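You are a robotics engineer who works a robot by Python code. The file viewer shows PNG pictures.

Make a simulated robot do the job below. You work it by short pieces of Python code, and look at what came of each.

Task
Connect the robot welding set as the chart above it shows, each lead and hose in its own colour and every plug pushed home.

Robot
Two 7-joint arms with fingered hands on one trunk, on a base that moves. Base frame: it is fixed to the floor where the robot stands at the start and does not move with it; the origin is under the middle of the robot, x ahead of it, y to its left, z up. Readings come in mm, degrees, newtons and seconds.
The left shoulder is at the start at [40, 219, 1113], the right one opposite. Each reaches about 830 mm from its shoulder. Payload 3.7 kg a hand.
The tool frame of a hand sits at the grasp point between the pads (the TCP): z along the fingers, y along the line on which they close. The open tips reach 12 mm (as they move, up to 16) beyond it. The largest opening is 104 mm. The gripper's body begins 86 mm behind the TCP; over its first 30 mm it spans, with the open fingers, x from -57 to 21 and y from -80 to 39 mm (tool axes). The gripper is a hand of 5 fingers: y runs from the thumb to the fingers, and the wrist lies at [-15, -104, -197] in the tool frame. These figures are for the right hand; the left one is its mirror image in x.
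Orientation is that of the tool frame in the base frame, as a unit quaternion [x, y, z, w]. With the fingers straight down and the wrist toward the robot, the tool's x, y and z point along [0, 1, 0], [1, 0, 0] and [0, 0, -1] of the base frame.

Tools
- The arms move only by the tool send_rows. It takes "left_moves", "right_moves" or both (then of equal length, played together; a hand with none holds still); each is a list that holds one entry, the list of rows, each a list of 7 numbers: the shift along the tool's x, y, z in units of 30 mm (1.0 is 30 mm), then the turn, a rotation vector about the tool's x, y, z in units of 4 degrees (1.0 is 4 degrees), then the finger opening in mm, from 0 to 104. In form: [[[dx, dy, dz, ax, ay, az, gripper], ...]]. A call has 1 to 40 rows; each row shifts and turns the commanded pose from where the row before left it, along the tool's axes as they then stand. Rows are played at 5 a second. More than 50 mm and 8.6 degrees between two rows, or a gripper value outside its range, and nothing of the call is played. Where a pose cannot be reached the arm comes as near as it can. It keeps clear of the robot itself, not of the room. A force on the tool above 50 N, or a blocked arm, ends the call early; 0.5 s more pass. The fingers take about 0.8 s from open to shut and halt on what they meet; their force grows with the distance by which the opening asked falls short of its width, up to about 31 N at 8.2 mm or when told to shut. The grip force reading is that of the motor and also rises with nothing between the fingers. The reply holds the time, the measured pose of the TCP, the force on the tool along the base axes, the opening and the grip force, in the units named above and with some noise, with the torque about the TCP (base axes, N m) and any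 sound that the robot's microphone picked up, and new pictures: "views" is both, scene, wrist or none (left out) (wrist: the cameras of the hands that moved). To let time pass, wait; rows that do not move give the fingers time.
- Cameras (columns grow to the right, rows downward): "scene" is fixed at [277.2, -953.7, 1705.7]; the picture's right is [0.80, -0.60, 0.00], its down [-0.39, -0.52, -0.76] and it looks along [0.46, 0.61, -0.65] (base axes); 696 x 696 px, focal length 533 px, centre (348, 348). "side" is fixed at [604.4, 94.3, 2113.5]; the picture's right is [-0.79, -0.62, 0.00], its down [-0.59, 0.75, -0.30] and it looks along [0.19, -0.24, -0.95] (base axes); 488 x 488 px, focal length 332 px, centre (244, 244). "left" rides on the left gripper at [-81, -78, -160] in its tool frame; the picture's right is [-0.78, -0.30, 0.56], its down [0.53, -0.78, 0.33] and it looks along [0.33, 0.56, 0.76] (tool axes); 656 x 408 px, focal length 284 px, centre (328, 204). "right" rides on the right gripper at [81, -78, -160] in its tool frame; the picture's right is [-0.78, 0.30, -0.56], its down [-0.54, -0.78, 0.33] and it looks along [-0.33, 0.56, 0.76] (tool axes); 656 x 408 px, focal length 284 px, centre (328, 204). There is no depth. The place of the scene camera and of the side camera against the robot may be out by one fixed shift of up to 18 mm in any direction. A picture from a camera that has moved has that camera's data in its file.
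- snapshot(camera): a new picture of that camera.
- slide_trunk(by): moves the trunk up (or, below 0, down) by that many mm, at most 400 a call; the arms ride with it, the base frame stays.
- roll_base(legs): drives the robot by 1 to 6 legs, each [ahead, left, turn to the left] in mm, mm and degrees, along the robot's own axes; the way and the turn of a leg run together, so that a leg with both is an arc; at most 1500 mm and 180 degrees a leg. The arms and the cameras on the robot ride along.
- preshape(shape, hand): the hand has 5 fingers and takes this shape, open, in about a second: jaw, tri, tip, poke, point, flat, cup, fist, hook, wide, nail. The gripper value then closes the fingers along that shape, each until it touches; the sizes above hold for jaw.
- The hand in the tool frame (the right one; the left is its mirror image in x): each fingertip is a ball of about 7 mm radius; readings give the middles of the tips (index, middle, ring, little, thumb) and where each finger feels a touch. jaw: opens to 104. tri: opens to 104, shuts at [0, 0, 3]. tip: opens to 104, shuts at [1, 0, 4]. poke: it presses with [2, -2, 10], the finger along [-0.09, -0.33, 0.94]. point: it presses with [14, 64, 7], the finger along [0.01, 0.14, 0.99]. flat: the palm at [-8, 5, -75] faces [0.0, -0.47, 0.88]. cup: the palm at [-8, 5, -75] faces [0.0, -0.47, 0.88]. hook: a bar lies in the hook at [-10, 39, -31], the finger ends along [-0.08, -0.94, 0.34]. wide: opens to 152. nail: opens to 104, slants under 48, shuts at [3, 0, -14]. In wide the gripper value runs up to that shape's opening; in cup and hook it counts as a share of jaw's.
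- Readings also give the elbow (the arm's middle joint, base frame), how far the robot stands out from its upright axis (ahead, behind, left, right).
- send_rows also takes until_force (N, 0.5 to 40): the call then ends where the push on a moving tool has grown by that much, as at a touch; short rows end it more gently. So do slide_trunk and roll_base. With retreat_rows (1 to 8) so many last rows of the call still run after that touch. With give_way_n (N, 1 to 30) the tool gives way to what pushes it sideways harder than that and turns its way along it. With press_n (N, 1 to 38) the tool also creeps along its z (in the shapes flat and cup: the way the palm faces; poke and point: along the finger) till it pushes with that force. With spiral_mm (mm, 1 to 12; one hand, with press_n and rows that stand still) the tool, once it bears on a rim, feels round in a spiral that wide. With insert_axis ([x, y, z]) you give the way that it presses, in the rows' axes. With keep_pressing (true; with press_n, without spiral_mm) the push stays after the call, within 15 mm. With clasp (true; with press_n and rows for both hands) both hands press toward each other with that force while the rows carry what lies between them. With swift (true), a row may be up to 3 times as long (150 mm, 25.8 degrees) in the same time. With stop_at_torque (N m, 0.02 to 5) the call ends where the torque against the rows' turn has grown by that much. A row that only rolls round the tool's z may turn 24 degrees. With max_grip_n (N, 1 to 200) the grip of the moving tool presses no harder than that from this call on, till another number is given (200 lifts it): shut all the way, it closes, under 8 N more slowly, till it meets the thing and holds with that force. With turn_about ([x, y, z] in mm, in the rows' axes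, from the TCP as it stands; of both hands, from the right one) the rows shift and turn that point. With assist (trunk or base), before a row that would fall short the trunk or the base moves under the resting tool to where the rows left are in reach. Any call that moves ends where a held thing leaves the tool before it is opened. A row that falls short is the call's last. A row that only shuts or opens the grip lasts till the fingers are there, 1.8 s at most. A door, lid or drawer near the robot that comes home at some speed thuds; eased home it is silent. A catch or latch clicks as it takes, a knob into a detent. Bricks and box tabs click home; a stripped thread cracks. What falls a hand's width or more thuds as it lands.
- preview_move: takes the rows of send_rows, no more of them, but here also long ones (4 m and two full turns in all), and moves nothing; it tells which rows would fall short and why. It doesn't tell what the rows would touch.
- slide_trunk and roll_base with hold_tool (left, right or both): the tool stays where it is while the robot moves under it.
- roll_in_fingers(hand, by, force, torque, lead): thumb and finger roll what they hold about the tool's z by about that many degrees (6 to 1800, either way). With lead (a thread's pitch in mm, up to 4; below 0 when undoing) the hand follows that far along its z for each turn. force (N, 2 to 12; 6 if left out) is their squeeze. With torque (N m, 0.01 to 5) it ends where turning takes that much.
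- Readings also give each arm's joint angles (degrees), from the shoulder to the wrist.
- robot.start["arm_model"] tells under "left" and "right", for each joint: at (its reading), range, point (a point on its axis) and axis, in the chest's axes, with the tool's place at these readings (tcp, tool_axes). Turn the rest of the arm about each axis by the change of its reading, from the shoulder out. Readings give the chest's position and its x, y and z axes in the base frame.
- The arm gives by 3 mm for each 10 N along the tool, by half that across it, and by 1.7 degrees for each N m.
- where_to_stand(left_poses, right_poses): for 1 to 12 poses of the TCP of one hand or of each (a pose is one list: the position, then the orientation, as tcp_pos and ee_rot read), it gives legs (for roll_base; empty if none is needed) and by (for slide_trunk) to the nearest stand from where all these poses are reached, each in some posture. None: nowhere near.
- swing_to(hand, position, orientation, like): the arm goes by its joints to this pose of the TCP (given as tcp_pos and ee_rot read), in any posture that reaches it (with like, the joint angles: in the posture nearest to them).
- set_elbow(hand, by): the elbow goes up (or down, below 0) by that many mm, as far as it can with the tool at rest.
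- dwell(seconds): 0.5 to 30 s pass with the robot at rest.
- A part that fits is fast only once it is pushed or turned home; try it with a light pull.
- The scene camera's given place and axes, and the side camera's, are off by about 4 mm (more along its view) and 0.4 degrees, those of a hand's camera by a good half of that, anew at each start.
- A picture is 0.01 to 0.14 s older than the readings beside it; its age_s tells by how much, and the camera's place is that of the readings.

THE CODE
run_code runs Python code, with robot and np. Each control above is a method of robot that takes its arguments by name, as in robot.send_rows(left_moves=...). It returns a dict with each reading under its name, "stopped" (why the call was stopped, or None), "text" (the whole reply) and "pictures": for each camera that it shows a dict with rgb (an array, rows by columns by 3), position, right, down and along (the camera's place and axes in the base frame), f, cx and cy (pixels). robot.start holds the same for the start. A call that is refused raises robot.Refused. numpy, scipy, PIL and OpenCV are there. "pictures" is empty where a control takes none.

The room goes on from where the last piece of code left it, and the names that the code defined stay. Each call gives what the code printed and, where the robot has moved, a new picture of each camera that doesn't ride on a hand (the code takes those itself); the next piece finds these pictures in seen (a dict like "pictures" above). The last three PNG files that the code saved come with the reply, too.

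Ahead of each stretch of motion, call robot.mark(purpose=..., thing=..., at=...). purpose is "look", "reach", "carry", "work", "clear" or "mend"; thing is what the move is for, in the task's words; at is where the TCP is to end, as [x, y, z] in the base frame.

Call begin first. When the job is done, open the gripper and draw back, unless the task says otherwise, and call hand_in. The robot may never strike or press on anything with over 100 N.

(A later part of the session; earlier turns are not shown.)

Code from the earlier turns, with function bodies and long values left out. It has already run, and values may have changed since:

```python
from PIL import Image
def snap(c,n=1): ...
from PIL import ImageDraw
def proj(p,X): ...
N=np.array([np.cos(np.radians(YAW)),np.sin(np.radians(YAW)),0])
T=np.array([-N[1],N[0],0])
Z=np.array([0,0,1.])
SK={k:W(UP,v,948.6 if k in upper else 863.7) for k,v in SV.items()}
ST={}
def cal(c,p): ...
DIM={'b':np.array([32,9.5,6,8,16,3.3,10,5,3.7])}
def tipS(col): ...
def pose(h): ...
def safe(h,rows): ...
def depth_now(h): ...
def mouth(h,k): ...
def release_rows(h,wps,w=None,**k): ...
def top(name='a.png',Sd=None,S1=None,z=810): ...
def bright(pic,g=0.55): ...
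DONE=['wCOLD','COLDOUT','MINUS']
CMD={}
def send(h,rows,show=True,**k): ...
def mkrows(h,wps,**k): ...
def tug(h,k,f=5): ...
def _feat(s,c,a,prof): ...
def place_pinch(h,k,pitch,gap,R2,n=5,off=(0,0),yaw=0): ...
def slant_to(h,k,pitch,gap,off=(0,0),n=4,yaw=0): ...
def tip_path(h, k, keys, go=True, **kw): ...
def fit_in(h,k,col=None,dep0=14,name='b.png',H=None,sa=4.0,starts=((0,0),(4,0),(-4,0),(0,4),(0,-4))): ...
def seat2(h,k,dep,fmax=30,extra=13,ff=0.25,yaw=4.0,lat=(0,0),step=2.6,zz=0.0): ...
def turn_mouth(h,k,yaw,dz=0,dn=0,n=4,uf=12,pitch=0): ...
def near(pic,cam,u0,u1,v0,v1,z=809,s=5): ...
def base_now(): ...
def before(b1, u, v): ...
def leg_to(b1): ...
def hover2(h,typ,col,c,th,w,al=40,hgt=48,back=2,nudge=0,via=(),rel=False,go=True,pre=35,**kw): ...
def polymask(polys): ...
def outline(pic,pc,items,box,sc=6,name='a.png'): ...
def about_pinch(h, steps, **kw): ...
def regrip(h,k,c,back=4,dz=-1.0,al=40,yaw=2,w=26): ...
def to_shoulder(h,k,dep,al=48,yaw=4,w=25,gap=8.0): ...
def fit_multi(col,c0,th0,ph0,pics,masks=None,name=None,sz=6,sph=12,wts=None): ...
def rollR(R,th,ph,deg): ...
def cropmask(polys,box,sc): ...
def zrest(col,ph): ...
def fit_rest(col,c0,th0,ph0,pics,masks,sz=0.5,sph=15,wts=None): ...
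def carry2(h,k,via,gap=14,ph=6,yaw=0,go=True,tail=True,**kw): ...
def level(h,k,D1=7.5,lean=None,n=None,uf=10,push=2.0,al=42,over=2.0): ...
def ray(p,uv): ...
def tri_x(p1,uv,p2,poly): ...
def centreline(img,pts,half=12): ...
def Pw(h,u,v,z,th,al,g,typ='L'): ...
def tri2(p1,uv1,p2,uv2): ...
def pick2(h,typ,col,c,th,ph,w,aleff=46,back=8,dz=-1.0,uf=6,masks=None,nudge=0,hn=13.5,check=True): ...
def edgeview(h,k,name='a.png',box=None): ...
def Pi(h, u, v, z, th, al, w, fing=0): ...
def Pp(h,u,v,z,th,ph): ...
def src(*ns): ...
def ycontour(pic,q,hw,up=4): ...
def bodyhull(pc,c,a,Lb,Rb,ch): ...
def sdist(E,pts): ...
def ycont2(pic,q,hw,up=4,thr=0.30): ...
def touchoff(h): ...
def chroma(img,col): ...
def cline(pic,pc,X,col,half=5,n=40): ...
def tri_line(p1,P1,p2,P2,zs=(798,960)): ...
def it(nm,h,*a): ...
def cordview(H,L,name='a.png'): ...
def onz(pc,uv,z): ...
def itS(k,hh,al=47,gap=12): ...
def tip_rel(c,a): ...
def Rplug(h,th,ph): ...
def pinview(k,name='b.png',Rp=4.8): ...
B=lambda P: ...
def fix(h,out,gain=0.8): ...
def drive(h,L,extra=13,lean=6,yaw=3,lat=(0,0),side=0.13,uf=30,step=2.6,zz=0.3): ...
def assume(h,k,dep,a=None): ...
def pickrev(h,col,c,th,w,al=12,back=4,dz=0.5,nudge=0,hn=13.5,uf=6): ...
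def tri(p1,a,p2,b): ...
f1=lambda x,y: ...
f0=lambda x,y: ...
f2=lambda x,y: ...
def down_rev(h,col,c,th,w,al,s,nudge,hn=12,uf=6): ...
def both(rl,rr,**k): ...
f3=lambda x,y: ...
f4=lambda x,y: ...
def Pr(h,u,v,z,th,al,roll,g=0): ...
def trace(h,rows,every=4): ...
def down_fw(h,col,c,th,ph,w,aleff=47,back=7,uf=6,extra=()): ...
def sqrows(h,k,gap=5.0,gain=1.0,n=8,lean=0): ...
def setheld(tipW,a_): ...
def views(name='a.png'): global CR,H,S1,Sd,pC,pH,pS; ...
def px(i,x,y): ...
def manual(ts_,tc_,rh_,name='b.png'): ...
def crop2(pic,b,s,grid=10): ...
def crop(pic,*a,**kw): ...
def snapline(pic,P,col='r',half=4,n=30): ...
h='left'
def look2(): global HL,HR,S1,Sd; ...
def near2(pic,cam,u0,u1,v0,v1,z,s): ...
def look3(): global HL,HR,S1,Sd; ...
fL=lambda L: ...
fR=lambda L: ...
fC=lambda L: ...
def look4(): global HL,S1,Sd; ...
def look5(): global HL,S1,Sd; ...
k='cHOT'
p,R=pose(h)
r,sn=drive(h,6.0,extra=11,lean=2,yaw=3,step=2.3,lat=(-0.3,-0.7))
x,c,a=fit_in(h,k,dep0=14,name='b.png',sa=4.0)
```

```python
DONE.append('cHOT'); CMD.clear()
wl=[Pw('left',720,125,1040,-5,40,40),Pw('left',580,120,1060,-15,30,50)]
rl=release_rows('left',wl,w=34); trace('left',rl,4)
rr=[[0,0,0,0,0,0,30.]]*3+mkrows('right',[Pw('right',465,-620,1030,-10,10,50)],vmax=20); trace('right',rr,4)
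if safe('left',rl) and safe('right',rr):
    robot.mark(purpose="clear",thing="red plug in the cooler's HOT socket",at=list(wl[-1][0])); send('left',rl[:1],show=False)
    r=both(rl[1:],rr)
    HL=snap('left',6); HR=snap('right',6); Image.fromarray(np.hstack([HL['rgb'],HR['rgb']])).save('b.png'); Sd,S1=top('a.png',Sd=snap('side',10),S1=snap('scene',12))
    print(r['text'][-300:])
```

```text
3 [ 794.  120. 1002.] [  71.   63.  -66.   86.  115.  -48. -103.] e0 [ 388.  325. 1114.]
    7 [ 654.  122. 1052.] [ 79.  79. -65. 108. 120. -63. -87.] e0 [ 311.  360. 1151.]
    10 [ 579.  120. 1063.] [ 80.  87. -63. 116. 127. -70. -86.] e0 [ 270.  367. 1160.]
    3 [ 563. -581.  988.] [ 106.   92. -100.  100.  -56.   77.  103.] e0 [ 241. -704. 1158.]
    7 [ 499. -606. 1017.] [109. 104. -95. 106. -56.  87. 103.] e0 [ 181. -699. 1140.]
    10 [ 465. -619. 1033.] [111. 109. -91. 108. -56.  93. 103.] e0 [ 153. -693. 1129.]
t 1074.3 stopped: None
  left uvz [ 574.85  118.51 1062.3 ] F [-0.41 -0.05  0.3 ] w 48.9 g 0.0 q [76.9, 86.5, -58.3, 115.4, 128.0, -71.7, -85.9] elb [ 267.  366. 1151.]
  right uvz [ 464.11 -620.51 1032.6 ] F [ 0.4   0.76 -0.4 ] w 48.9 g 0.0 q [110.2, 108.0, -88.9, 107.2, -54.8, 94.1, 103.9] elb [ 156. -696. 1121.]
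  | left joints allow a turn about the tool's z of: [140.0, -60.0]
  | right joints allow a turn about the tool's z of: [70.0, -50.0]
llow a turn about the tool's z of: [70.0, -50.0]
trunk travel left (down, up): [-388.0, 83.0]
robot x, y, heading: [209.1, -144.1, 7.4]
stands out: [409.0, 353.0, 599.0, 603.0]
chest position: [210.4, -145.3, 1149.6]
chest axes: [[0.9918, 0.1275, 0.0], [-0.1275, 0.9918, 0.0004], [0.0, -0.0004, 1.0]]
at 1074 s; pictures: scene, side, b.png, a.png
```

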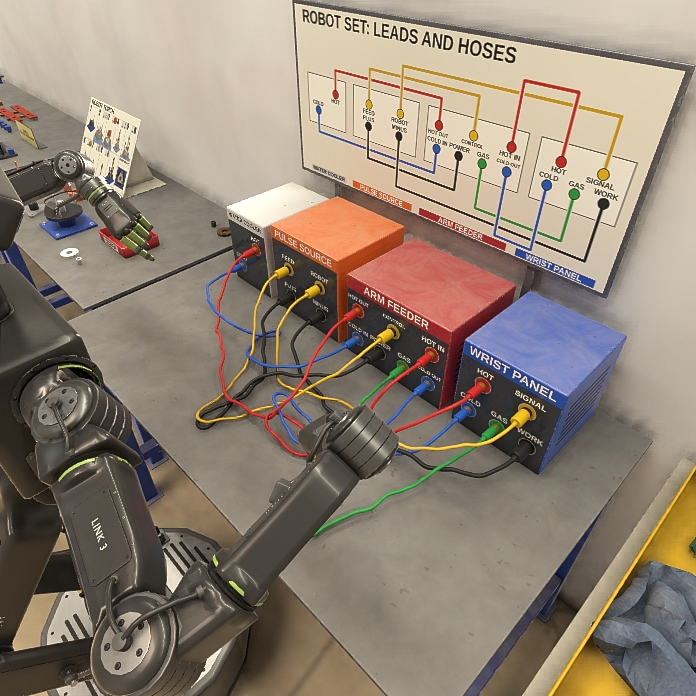

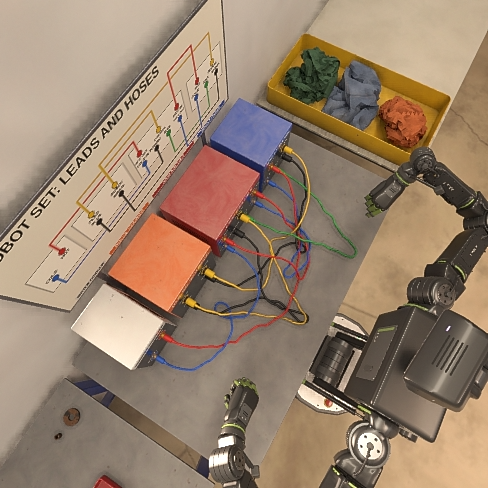

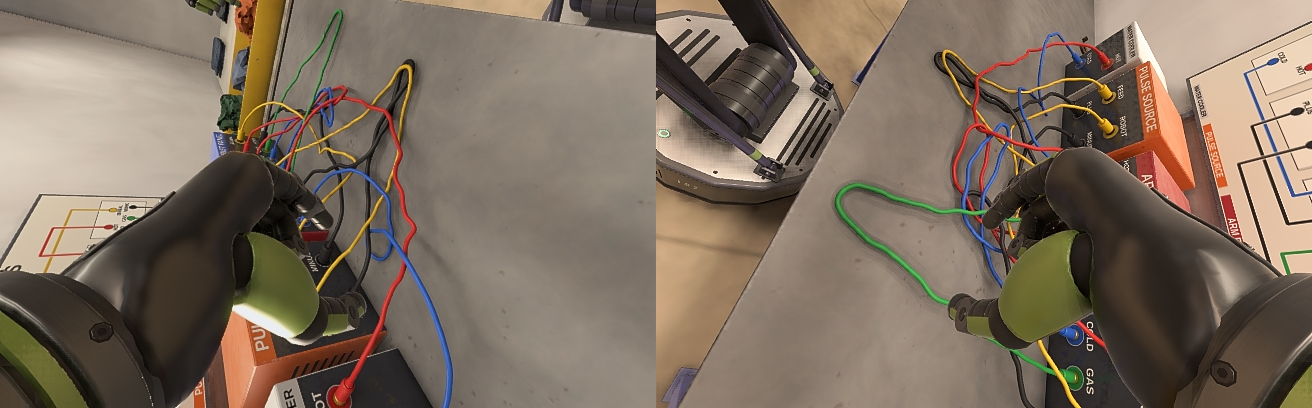

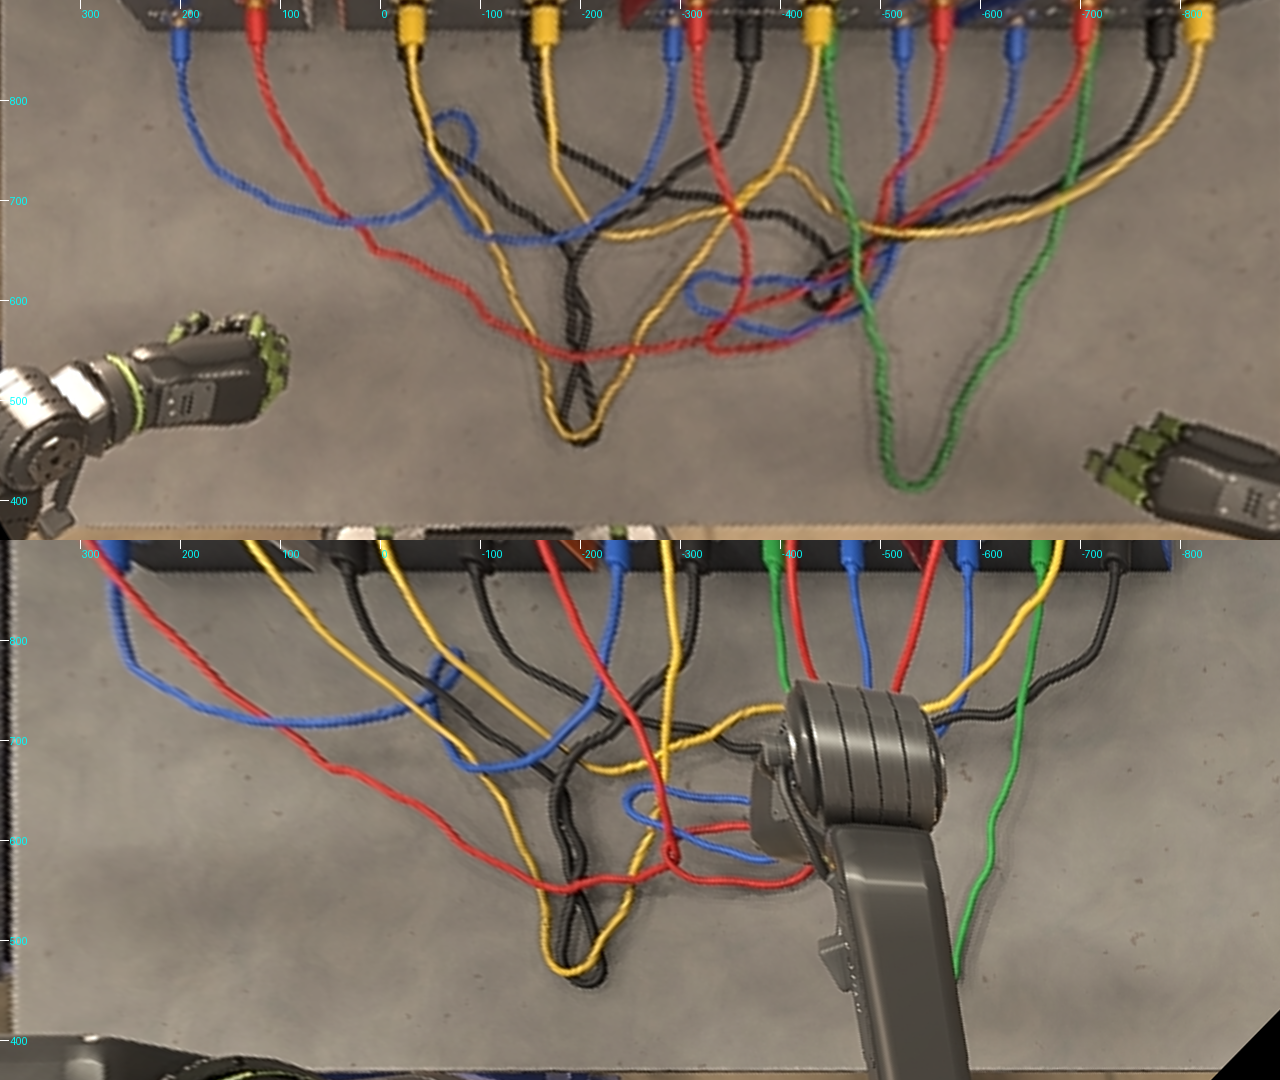

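```python
S1=snap('scene',20); Sd=snap('side',20); pC,pS=cal('scene',S1),cal('side',Sd)
COL={'cHOT':'r','HOTOUT':'r','HOTIN':'r','wHOT':'r','FEED':'y','CONTROL':'y','ROBOT':'y','SIGNAL':'y','cCOLD':'b','COLDIN':'b','COLDOUT':'b','wCOLD':'b','PLUS':'k','POWER':'k','MINUS':'k','WORK':'k','fGAS':'g','wGAS':'g'}
print({c_:np.round(DIM[c_],1).tolist() for c_ in 'rybkg'})
def tile(pc,k_,dep,size=170,hw=None):
    col=COL[k_]; c_=SK[k_]+(dep-tipS(col))*N; q=proj(pc,SK[k_]-22*N); hw=hw or int(42*pc['f']/np.linalg.norm(SK[k_]-pc['position']))+1
    b=np.array((int(q[0])-hw,int(q[1])-hw,int(q[0])+hw,int(q[1])+hw)); s=size/(2*hw)
    rgb=bright(pc,0.6)['rgb'] if col=='k' else pc['rgb']
    im=Image.fromarray(rgb).crop(tuple(b)).resize((size,size),Image.BICUBIC); d_=ImageDraw.Draw(im); t=np.linspace(0,2*np.pi,40)
    Lb,Rb,Lc,Rc,Lp=DIM[col][:5]
    for s_,R_ in ((dep-Lp-Lc-Lb,Rb),):
        uv=(proj(pc,SK[k_]+s_*N+R_*(np.cos(t)[:,None]*T+np.sin(t)[:,None]*Z))-b[:2])*s; d_.line([tuple(x) for x in uv],fill=(255,255,255))
    d_.text((2,2),k_,fill='cyan'); return np.array(im)
ks=list(COL)
HOME={c_:DIM[c_][4]-2 for c_ in 'rybkg'}
rowsI=[np.hstack([tile(pC,k_,HOME[COL[k_]],size=250) for k_ in ks[i:i+6]]) for i in (0,6,12)]
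Image.fromarray(np.vstack(rowsI)).save('a.png')
rowsI=[np.hstack([tile(pS,k_,HOME[COL[k_]],size=250) for k_ in ks[i:i+6]]) for i in (0,6,12)]
Image.fromarray(np.vstack(rowsI)).save('b.png')
Image.fromarray(S1['rgb']).crop((200,0,696,490)).resize((1488,1470),Image.BICUBIC).save('c.png')
```

```text
{'r': [32.7, 9.0, 7.0, 9.0, 16.2, 3.3, 10.6, 4.9, 3.5], 'y': [33.0, 11.4, 7.2, 11.4, 12.1, 8.0, 10.8, 4.3, 3.5], 'b': [32.7, 9.0, 7.0, 9.0, 16.2, 3.3, 10.6, 4.9, 3.5], 'k': [32.5, 13.0, 7.2, 13.0, 20.3, 6.2, 10.8, 5.4, 3.5], 'g': [32.7, 9.0, 7.0, 9.0, 16.3, 4.8, 10.6, 4.8, 3.5]}
at 1074 s; pictures: a.png, b.png, c.png
```

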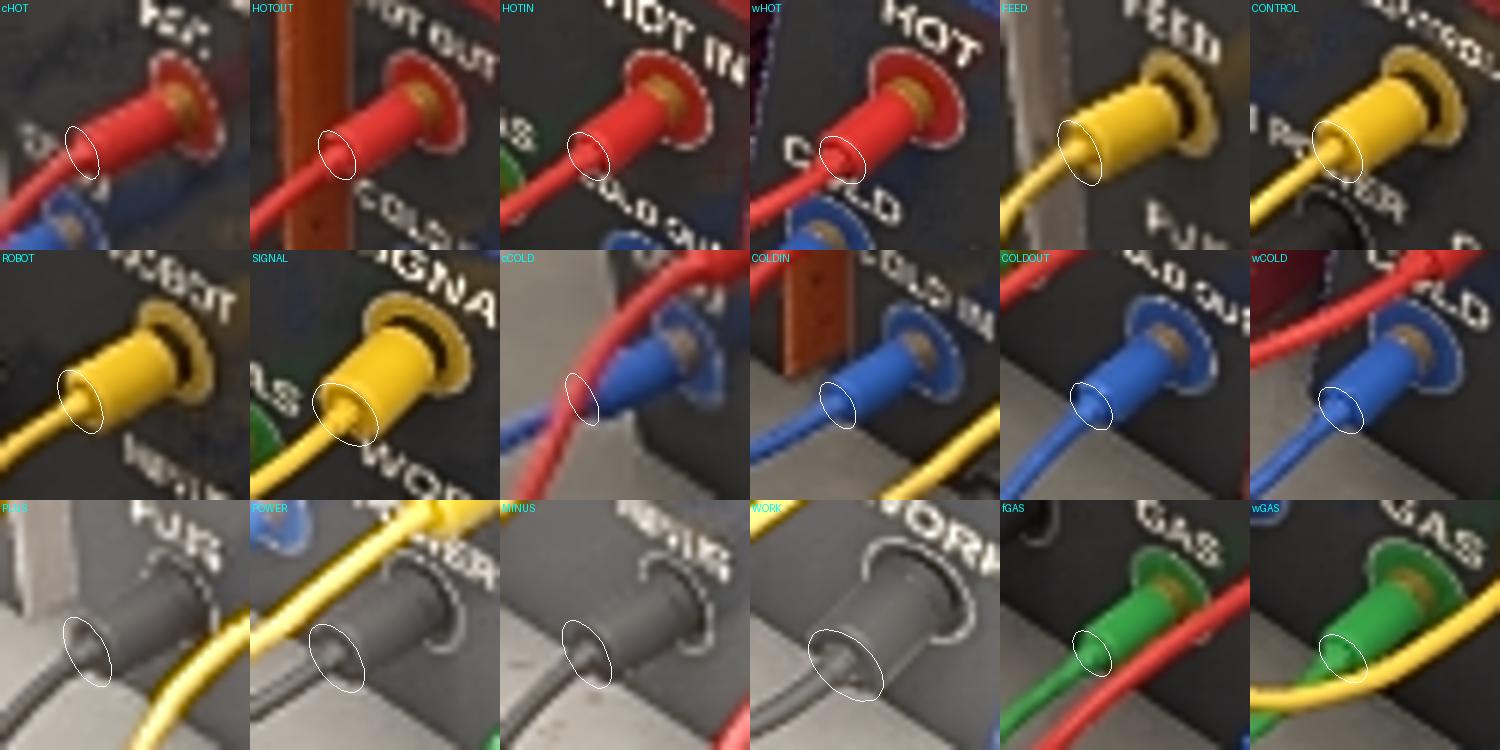

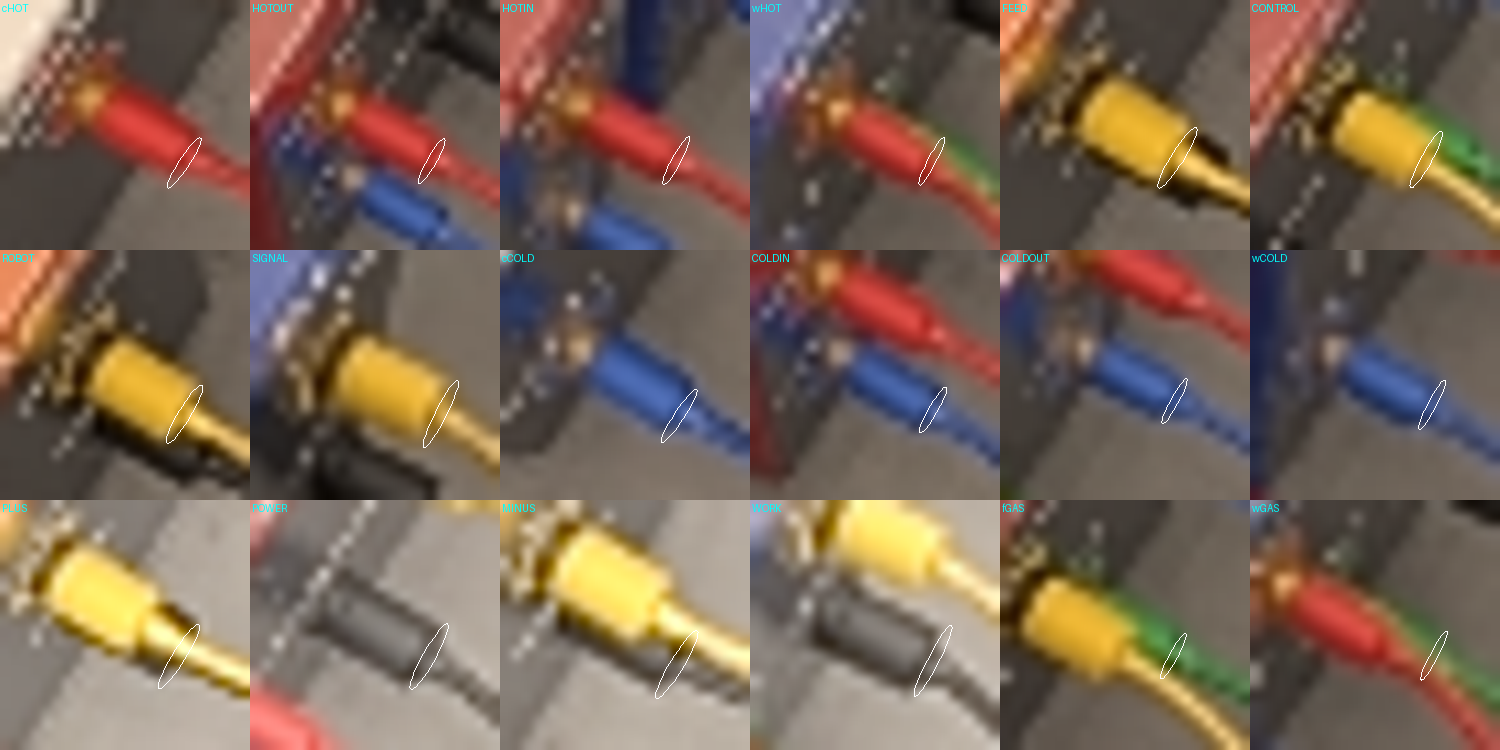

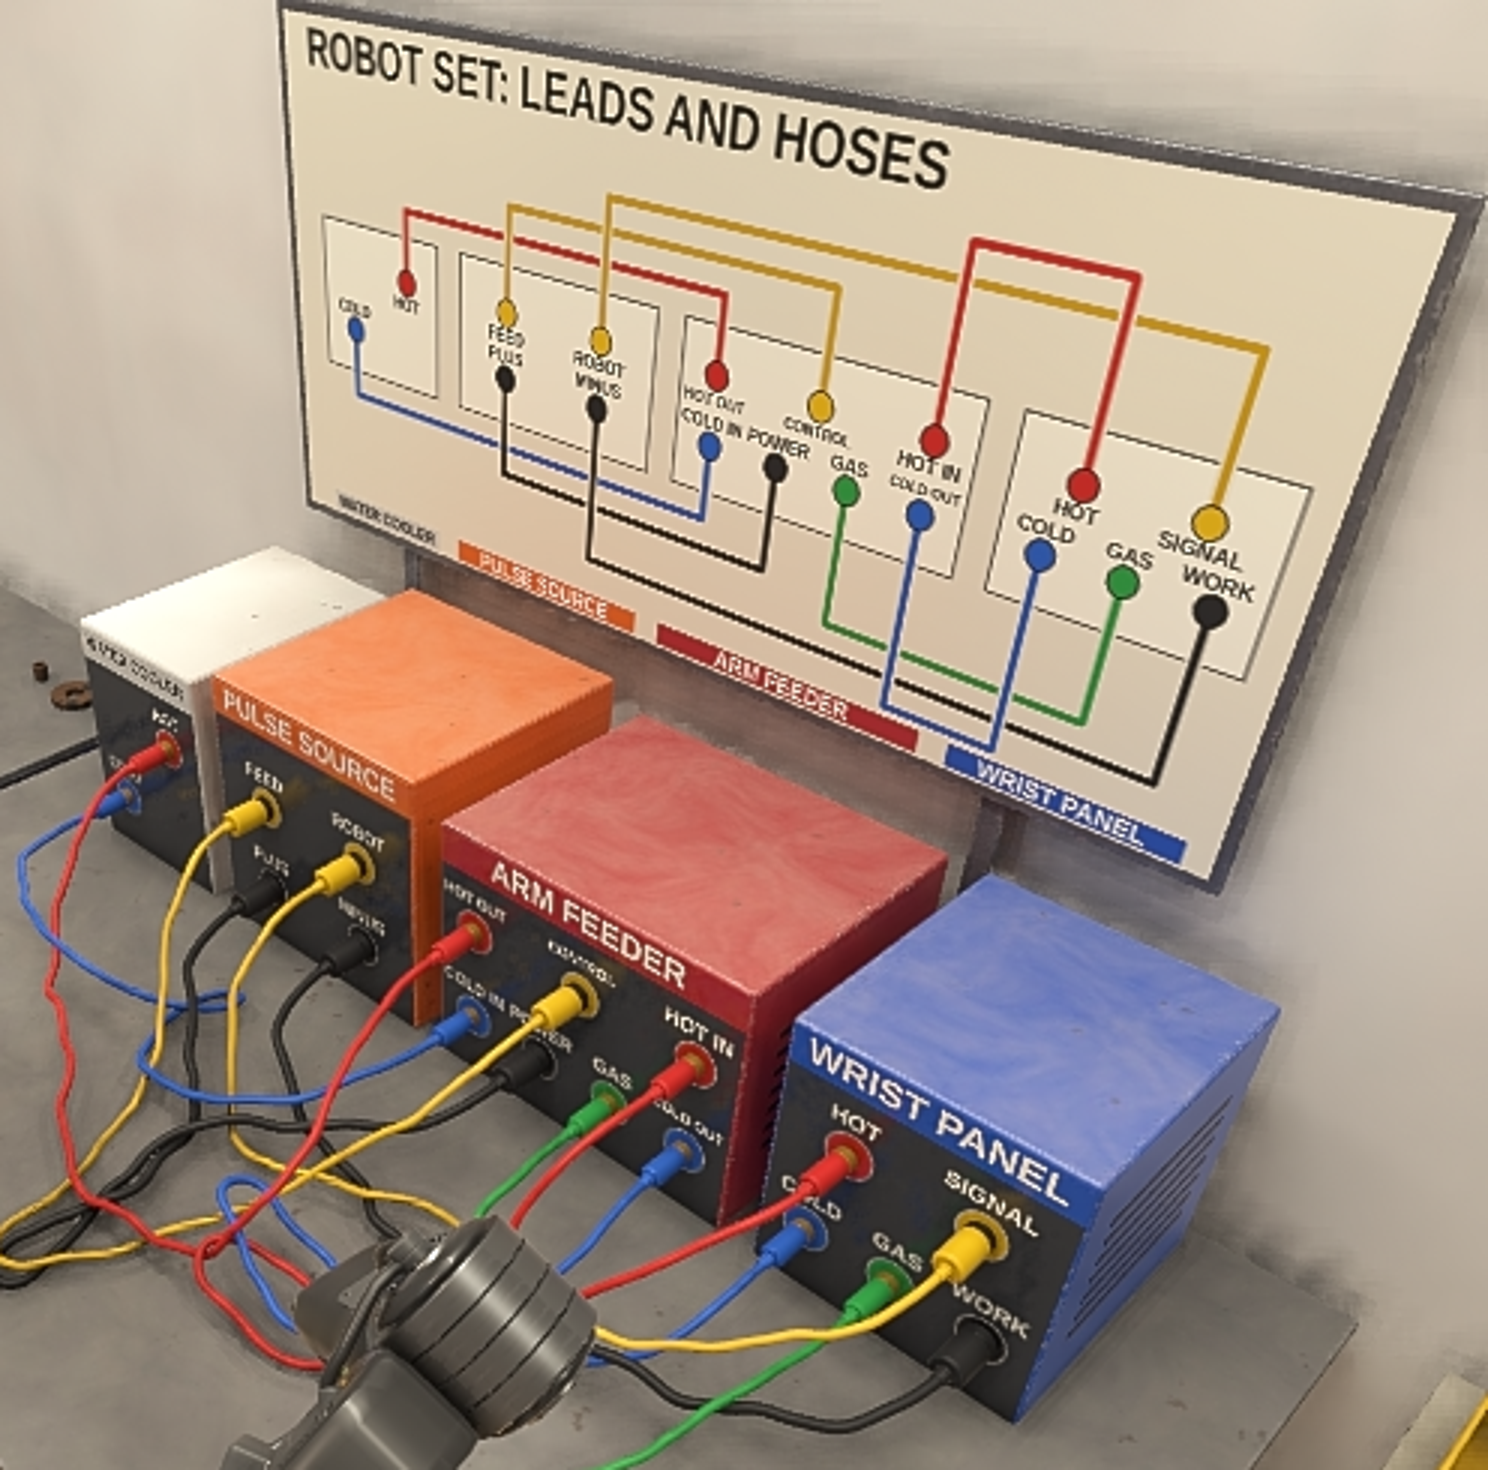

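```python
P0=robot.start['pictures']
Image.fromarray(np.hstack([P0['scene']['rgb'],S1['rgb']])).save('a.png')
Image.fromarray(np.hstack([P0['side']['rgb'],Sd['rgb']])).resize((1464,732),Image.BICUBIC).save('b.png')
print(len(set(DONE)),ST['left_gripper_width'],ST['right_gripper_width'])
```

```text
18 48.9 48.9
at 1074 s; pictures: a.png, b.png
```

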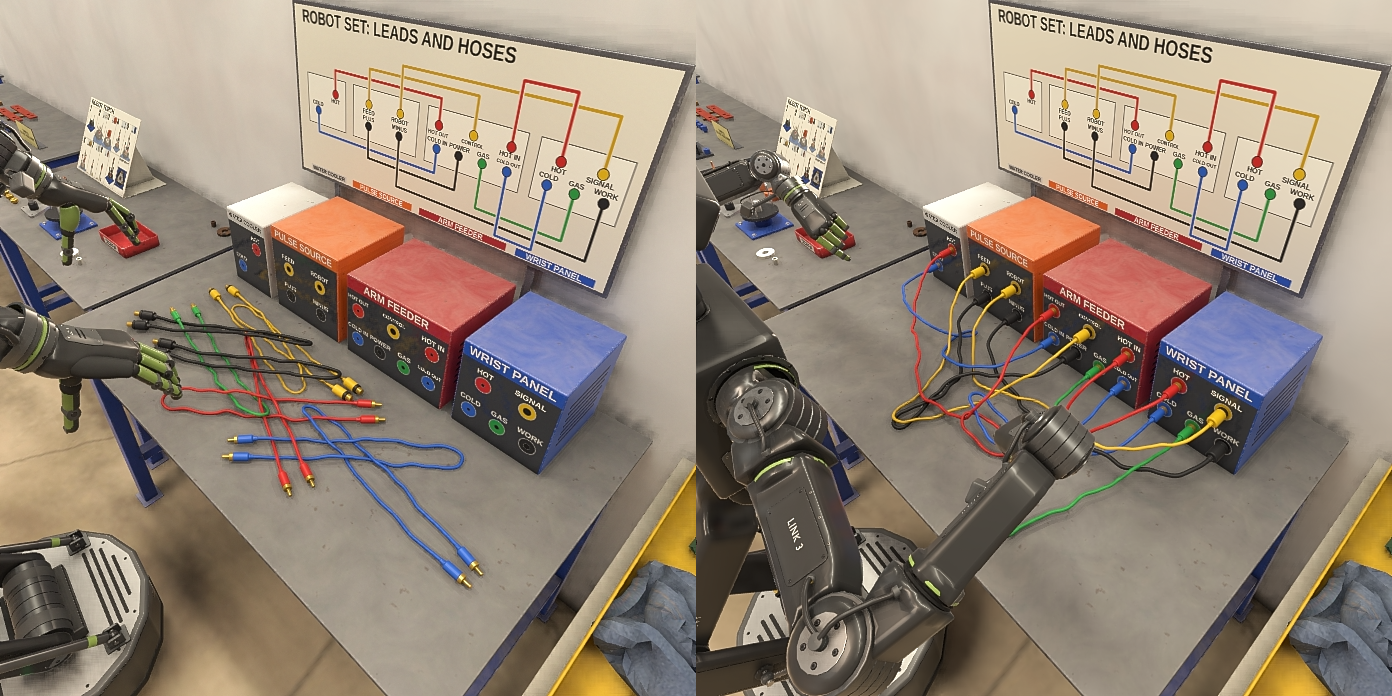

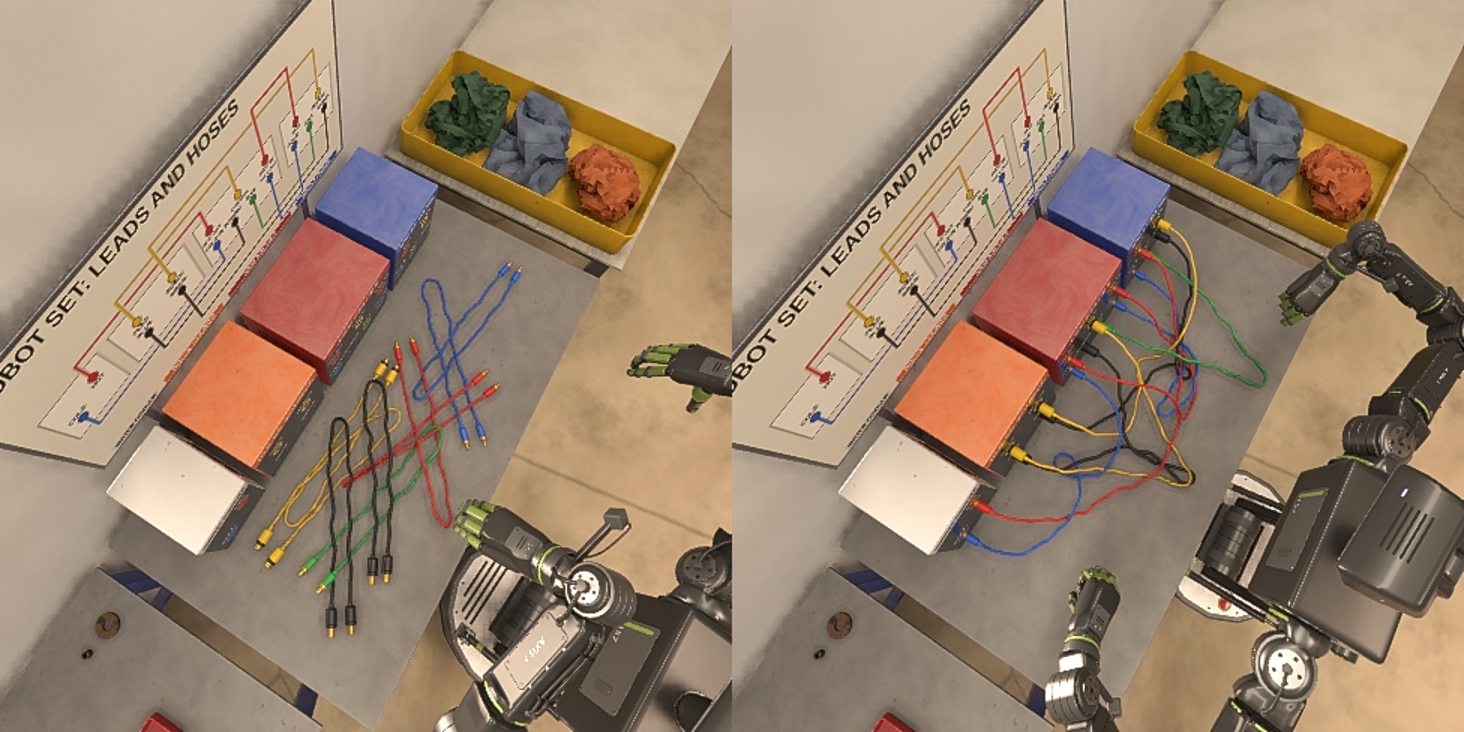

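Request:
hand_in()

```text
Handed in.
```

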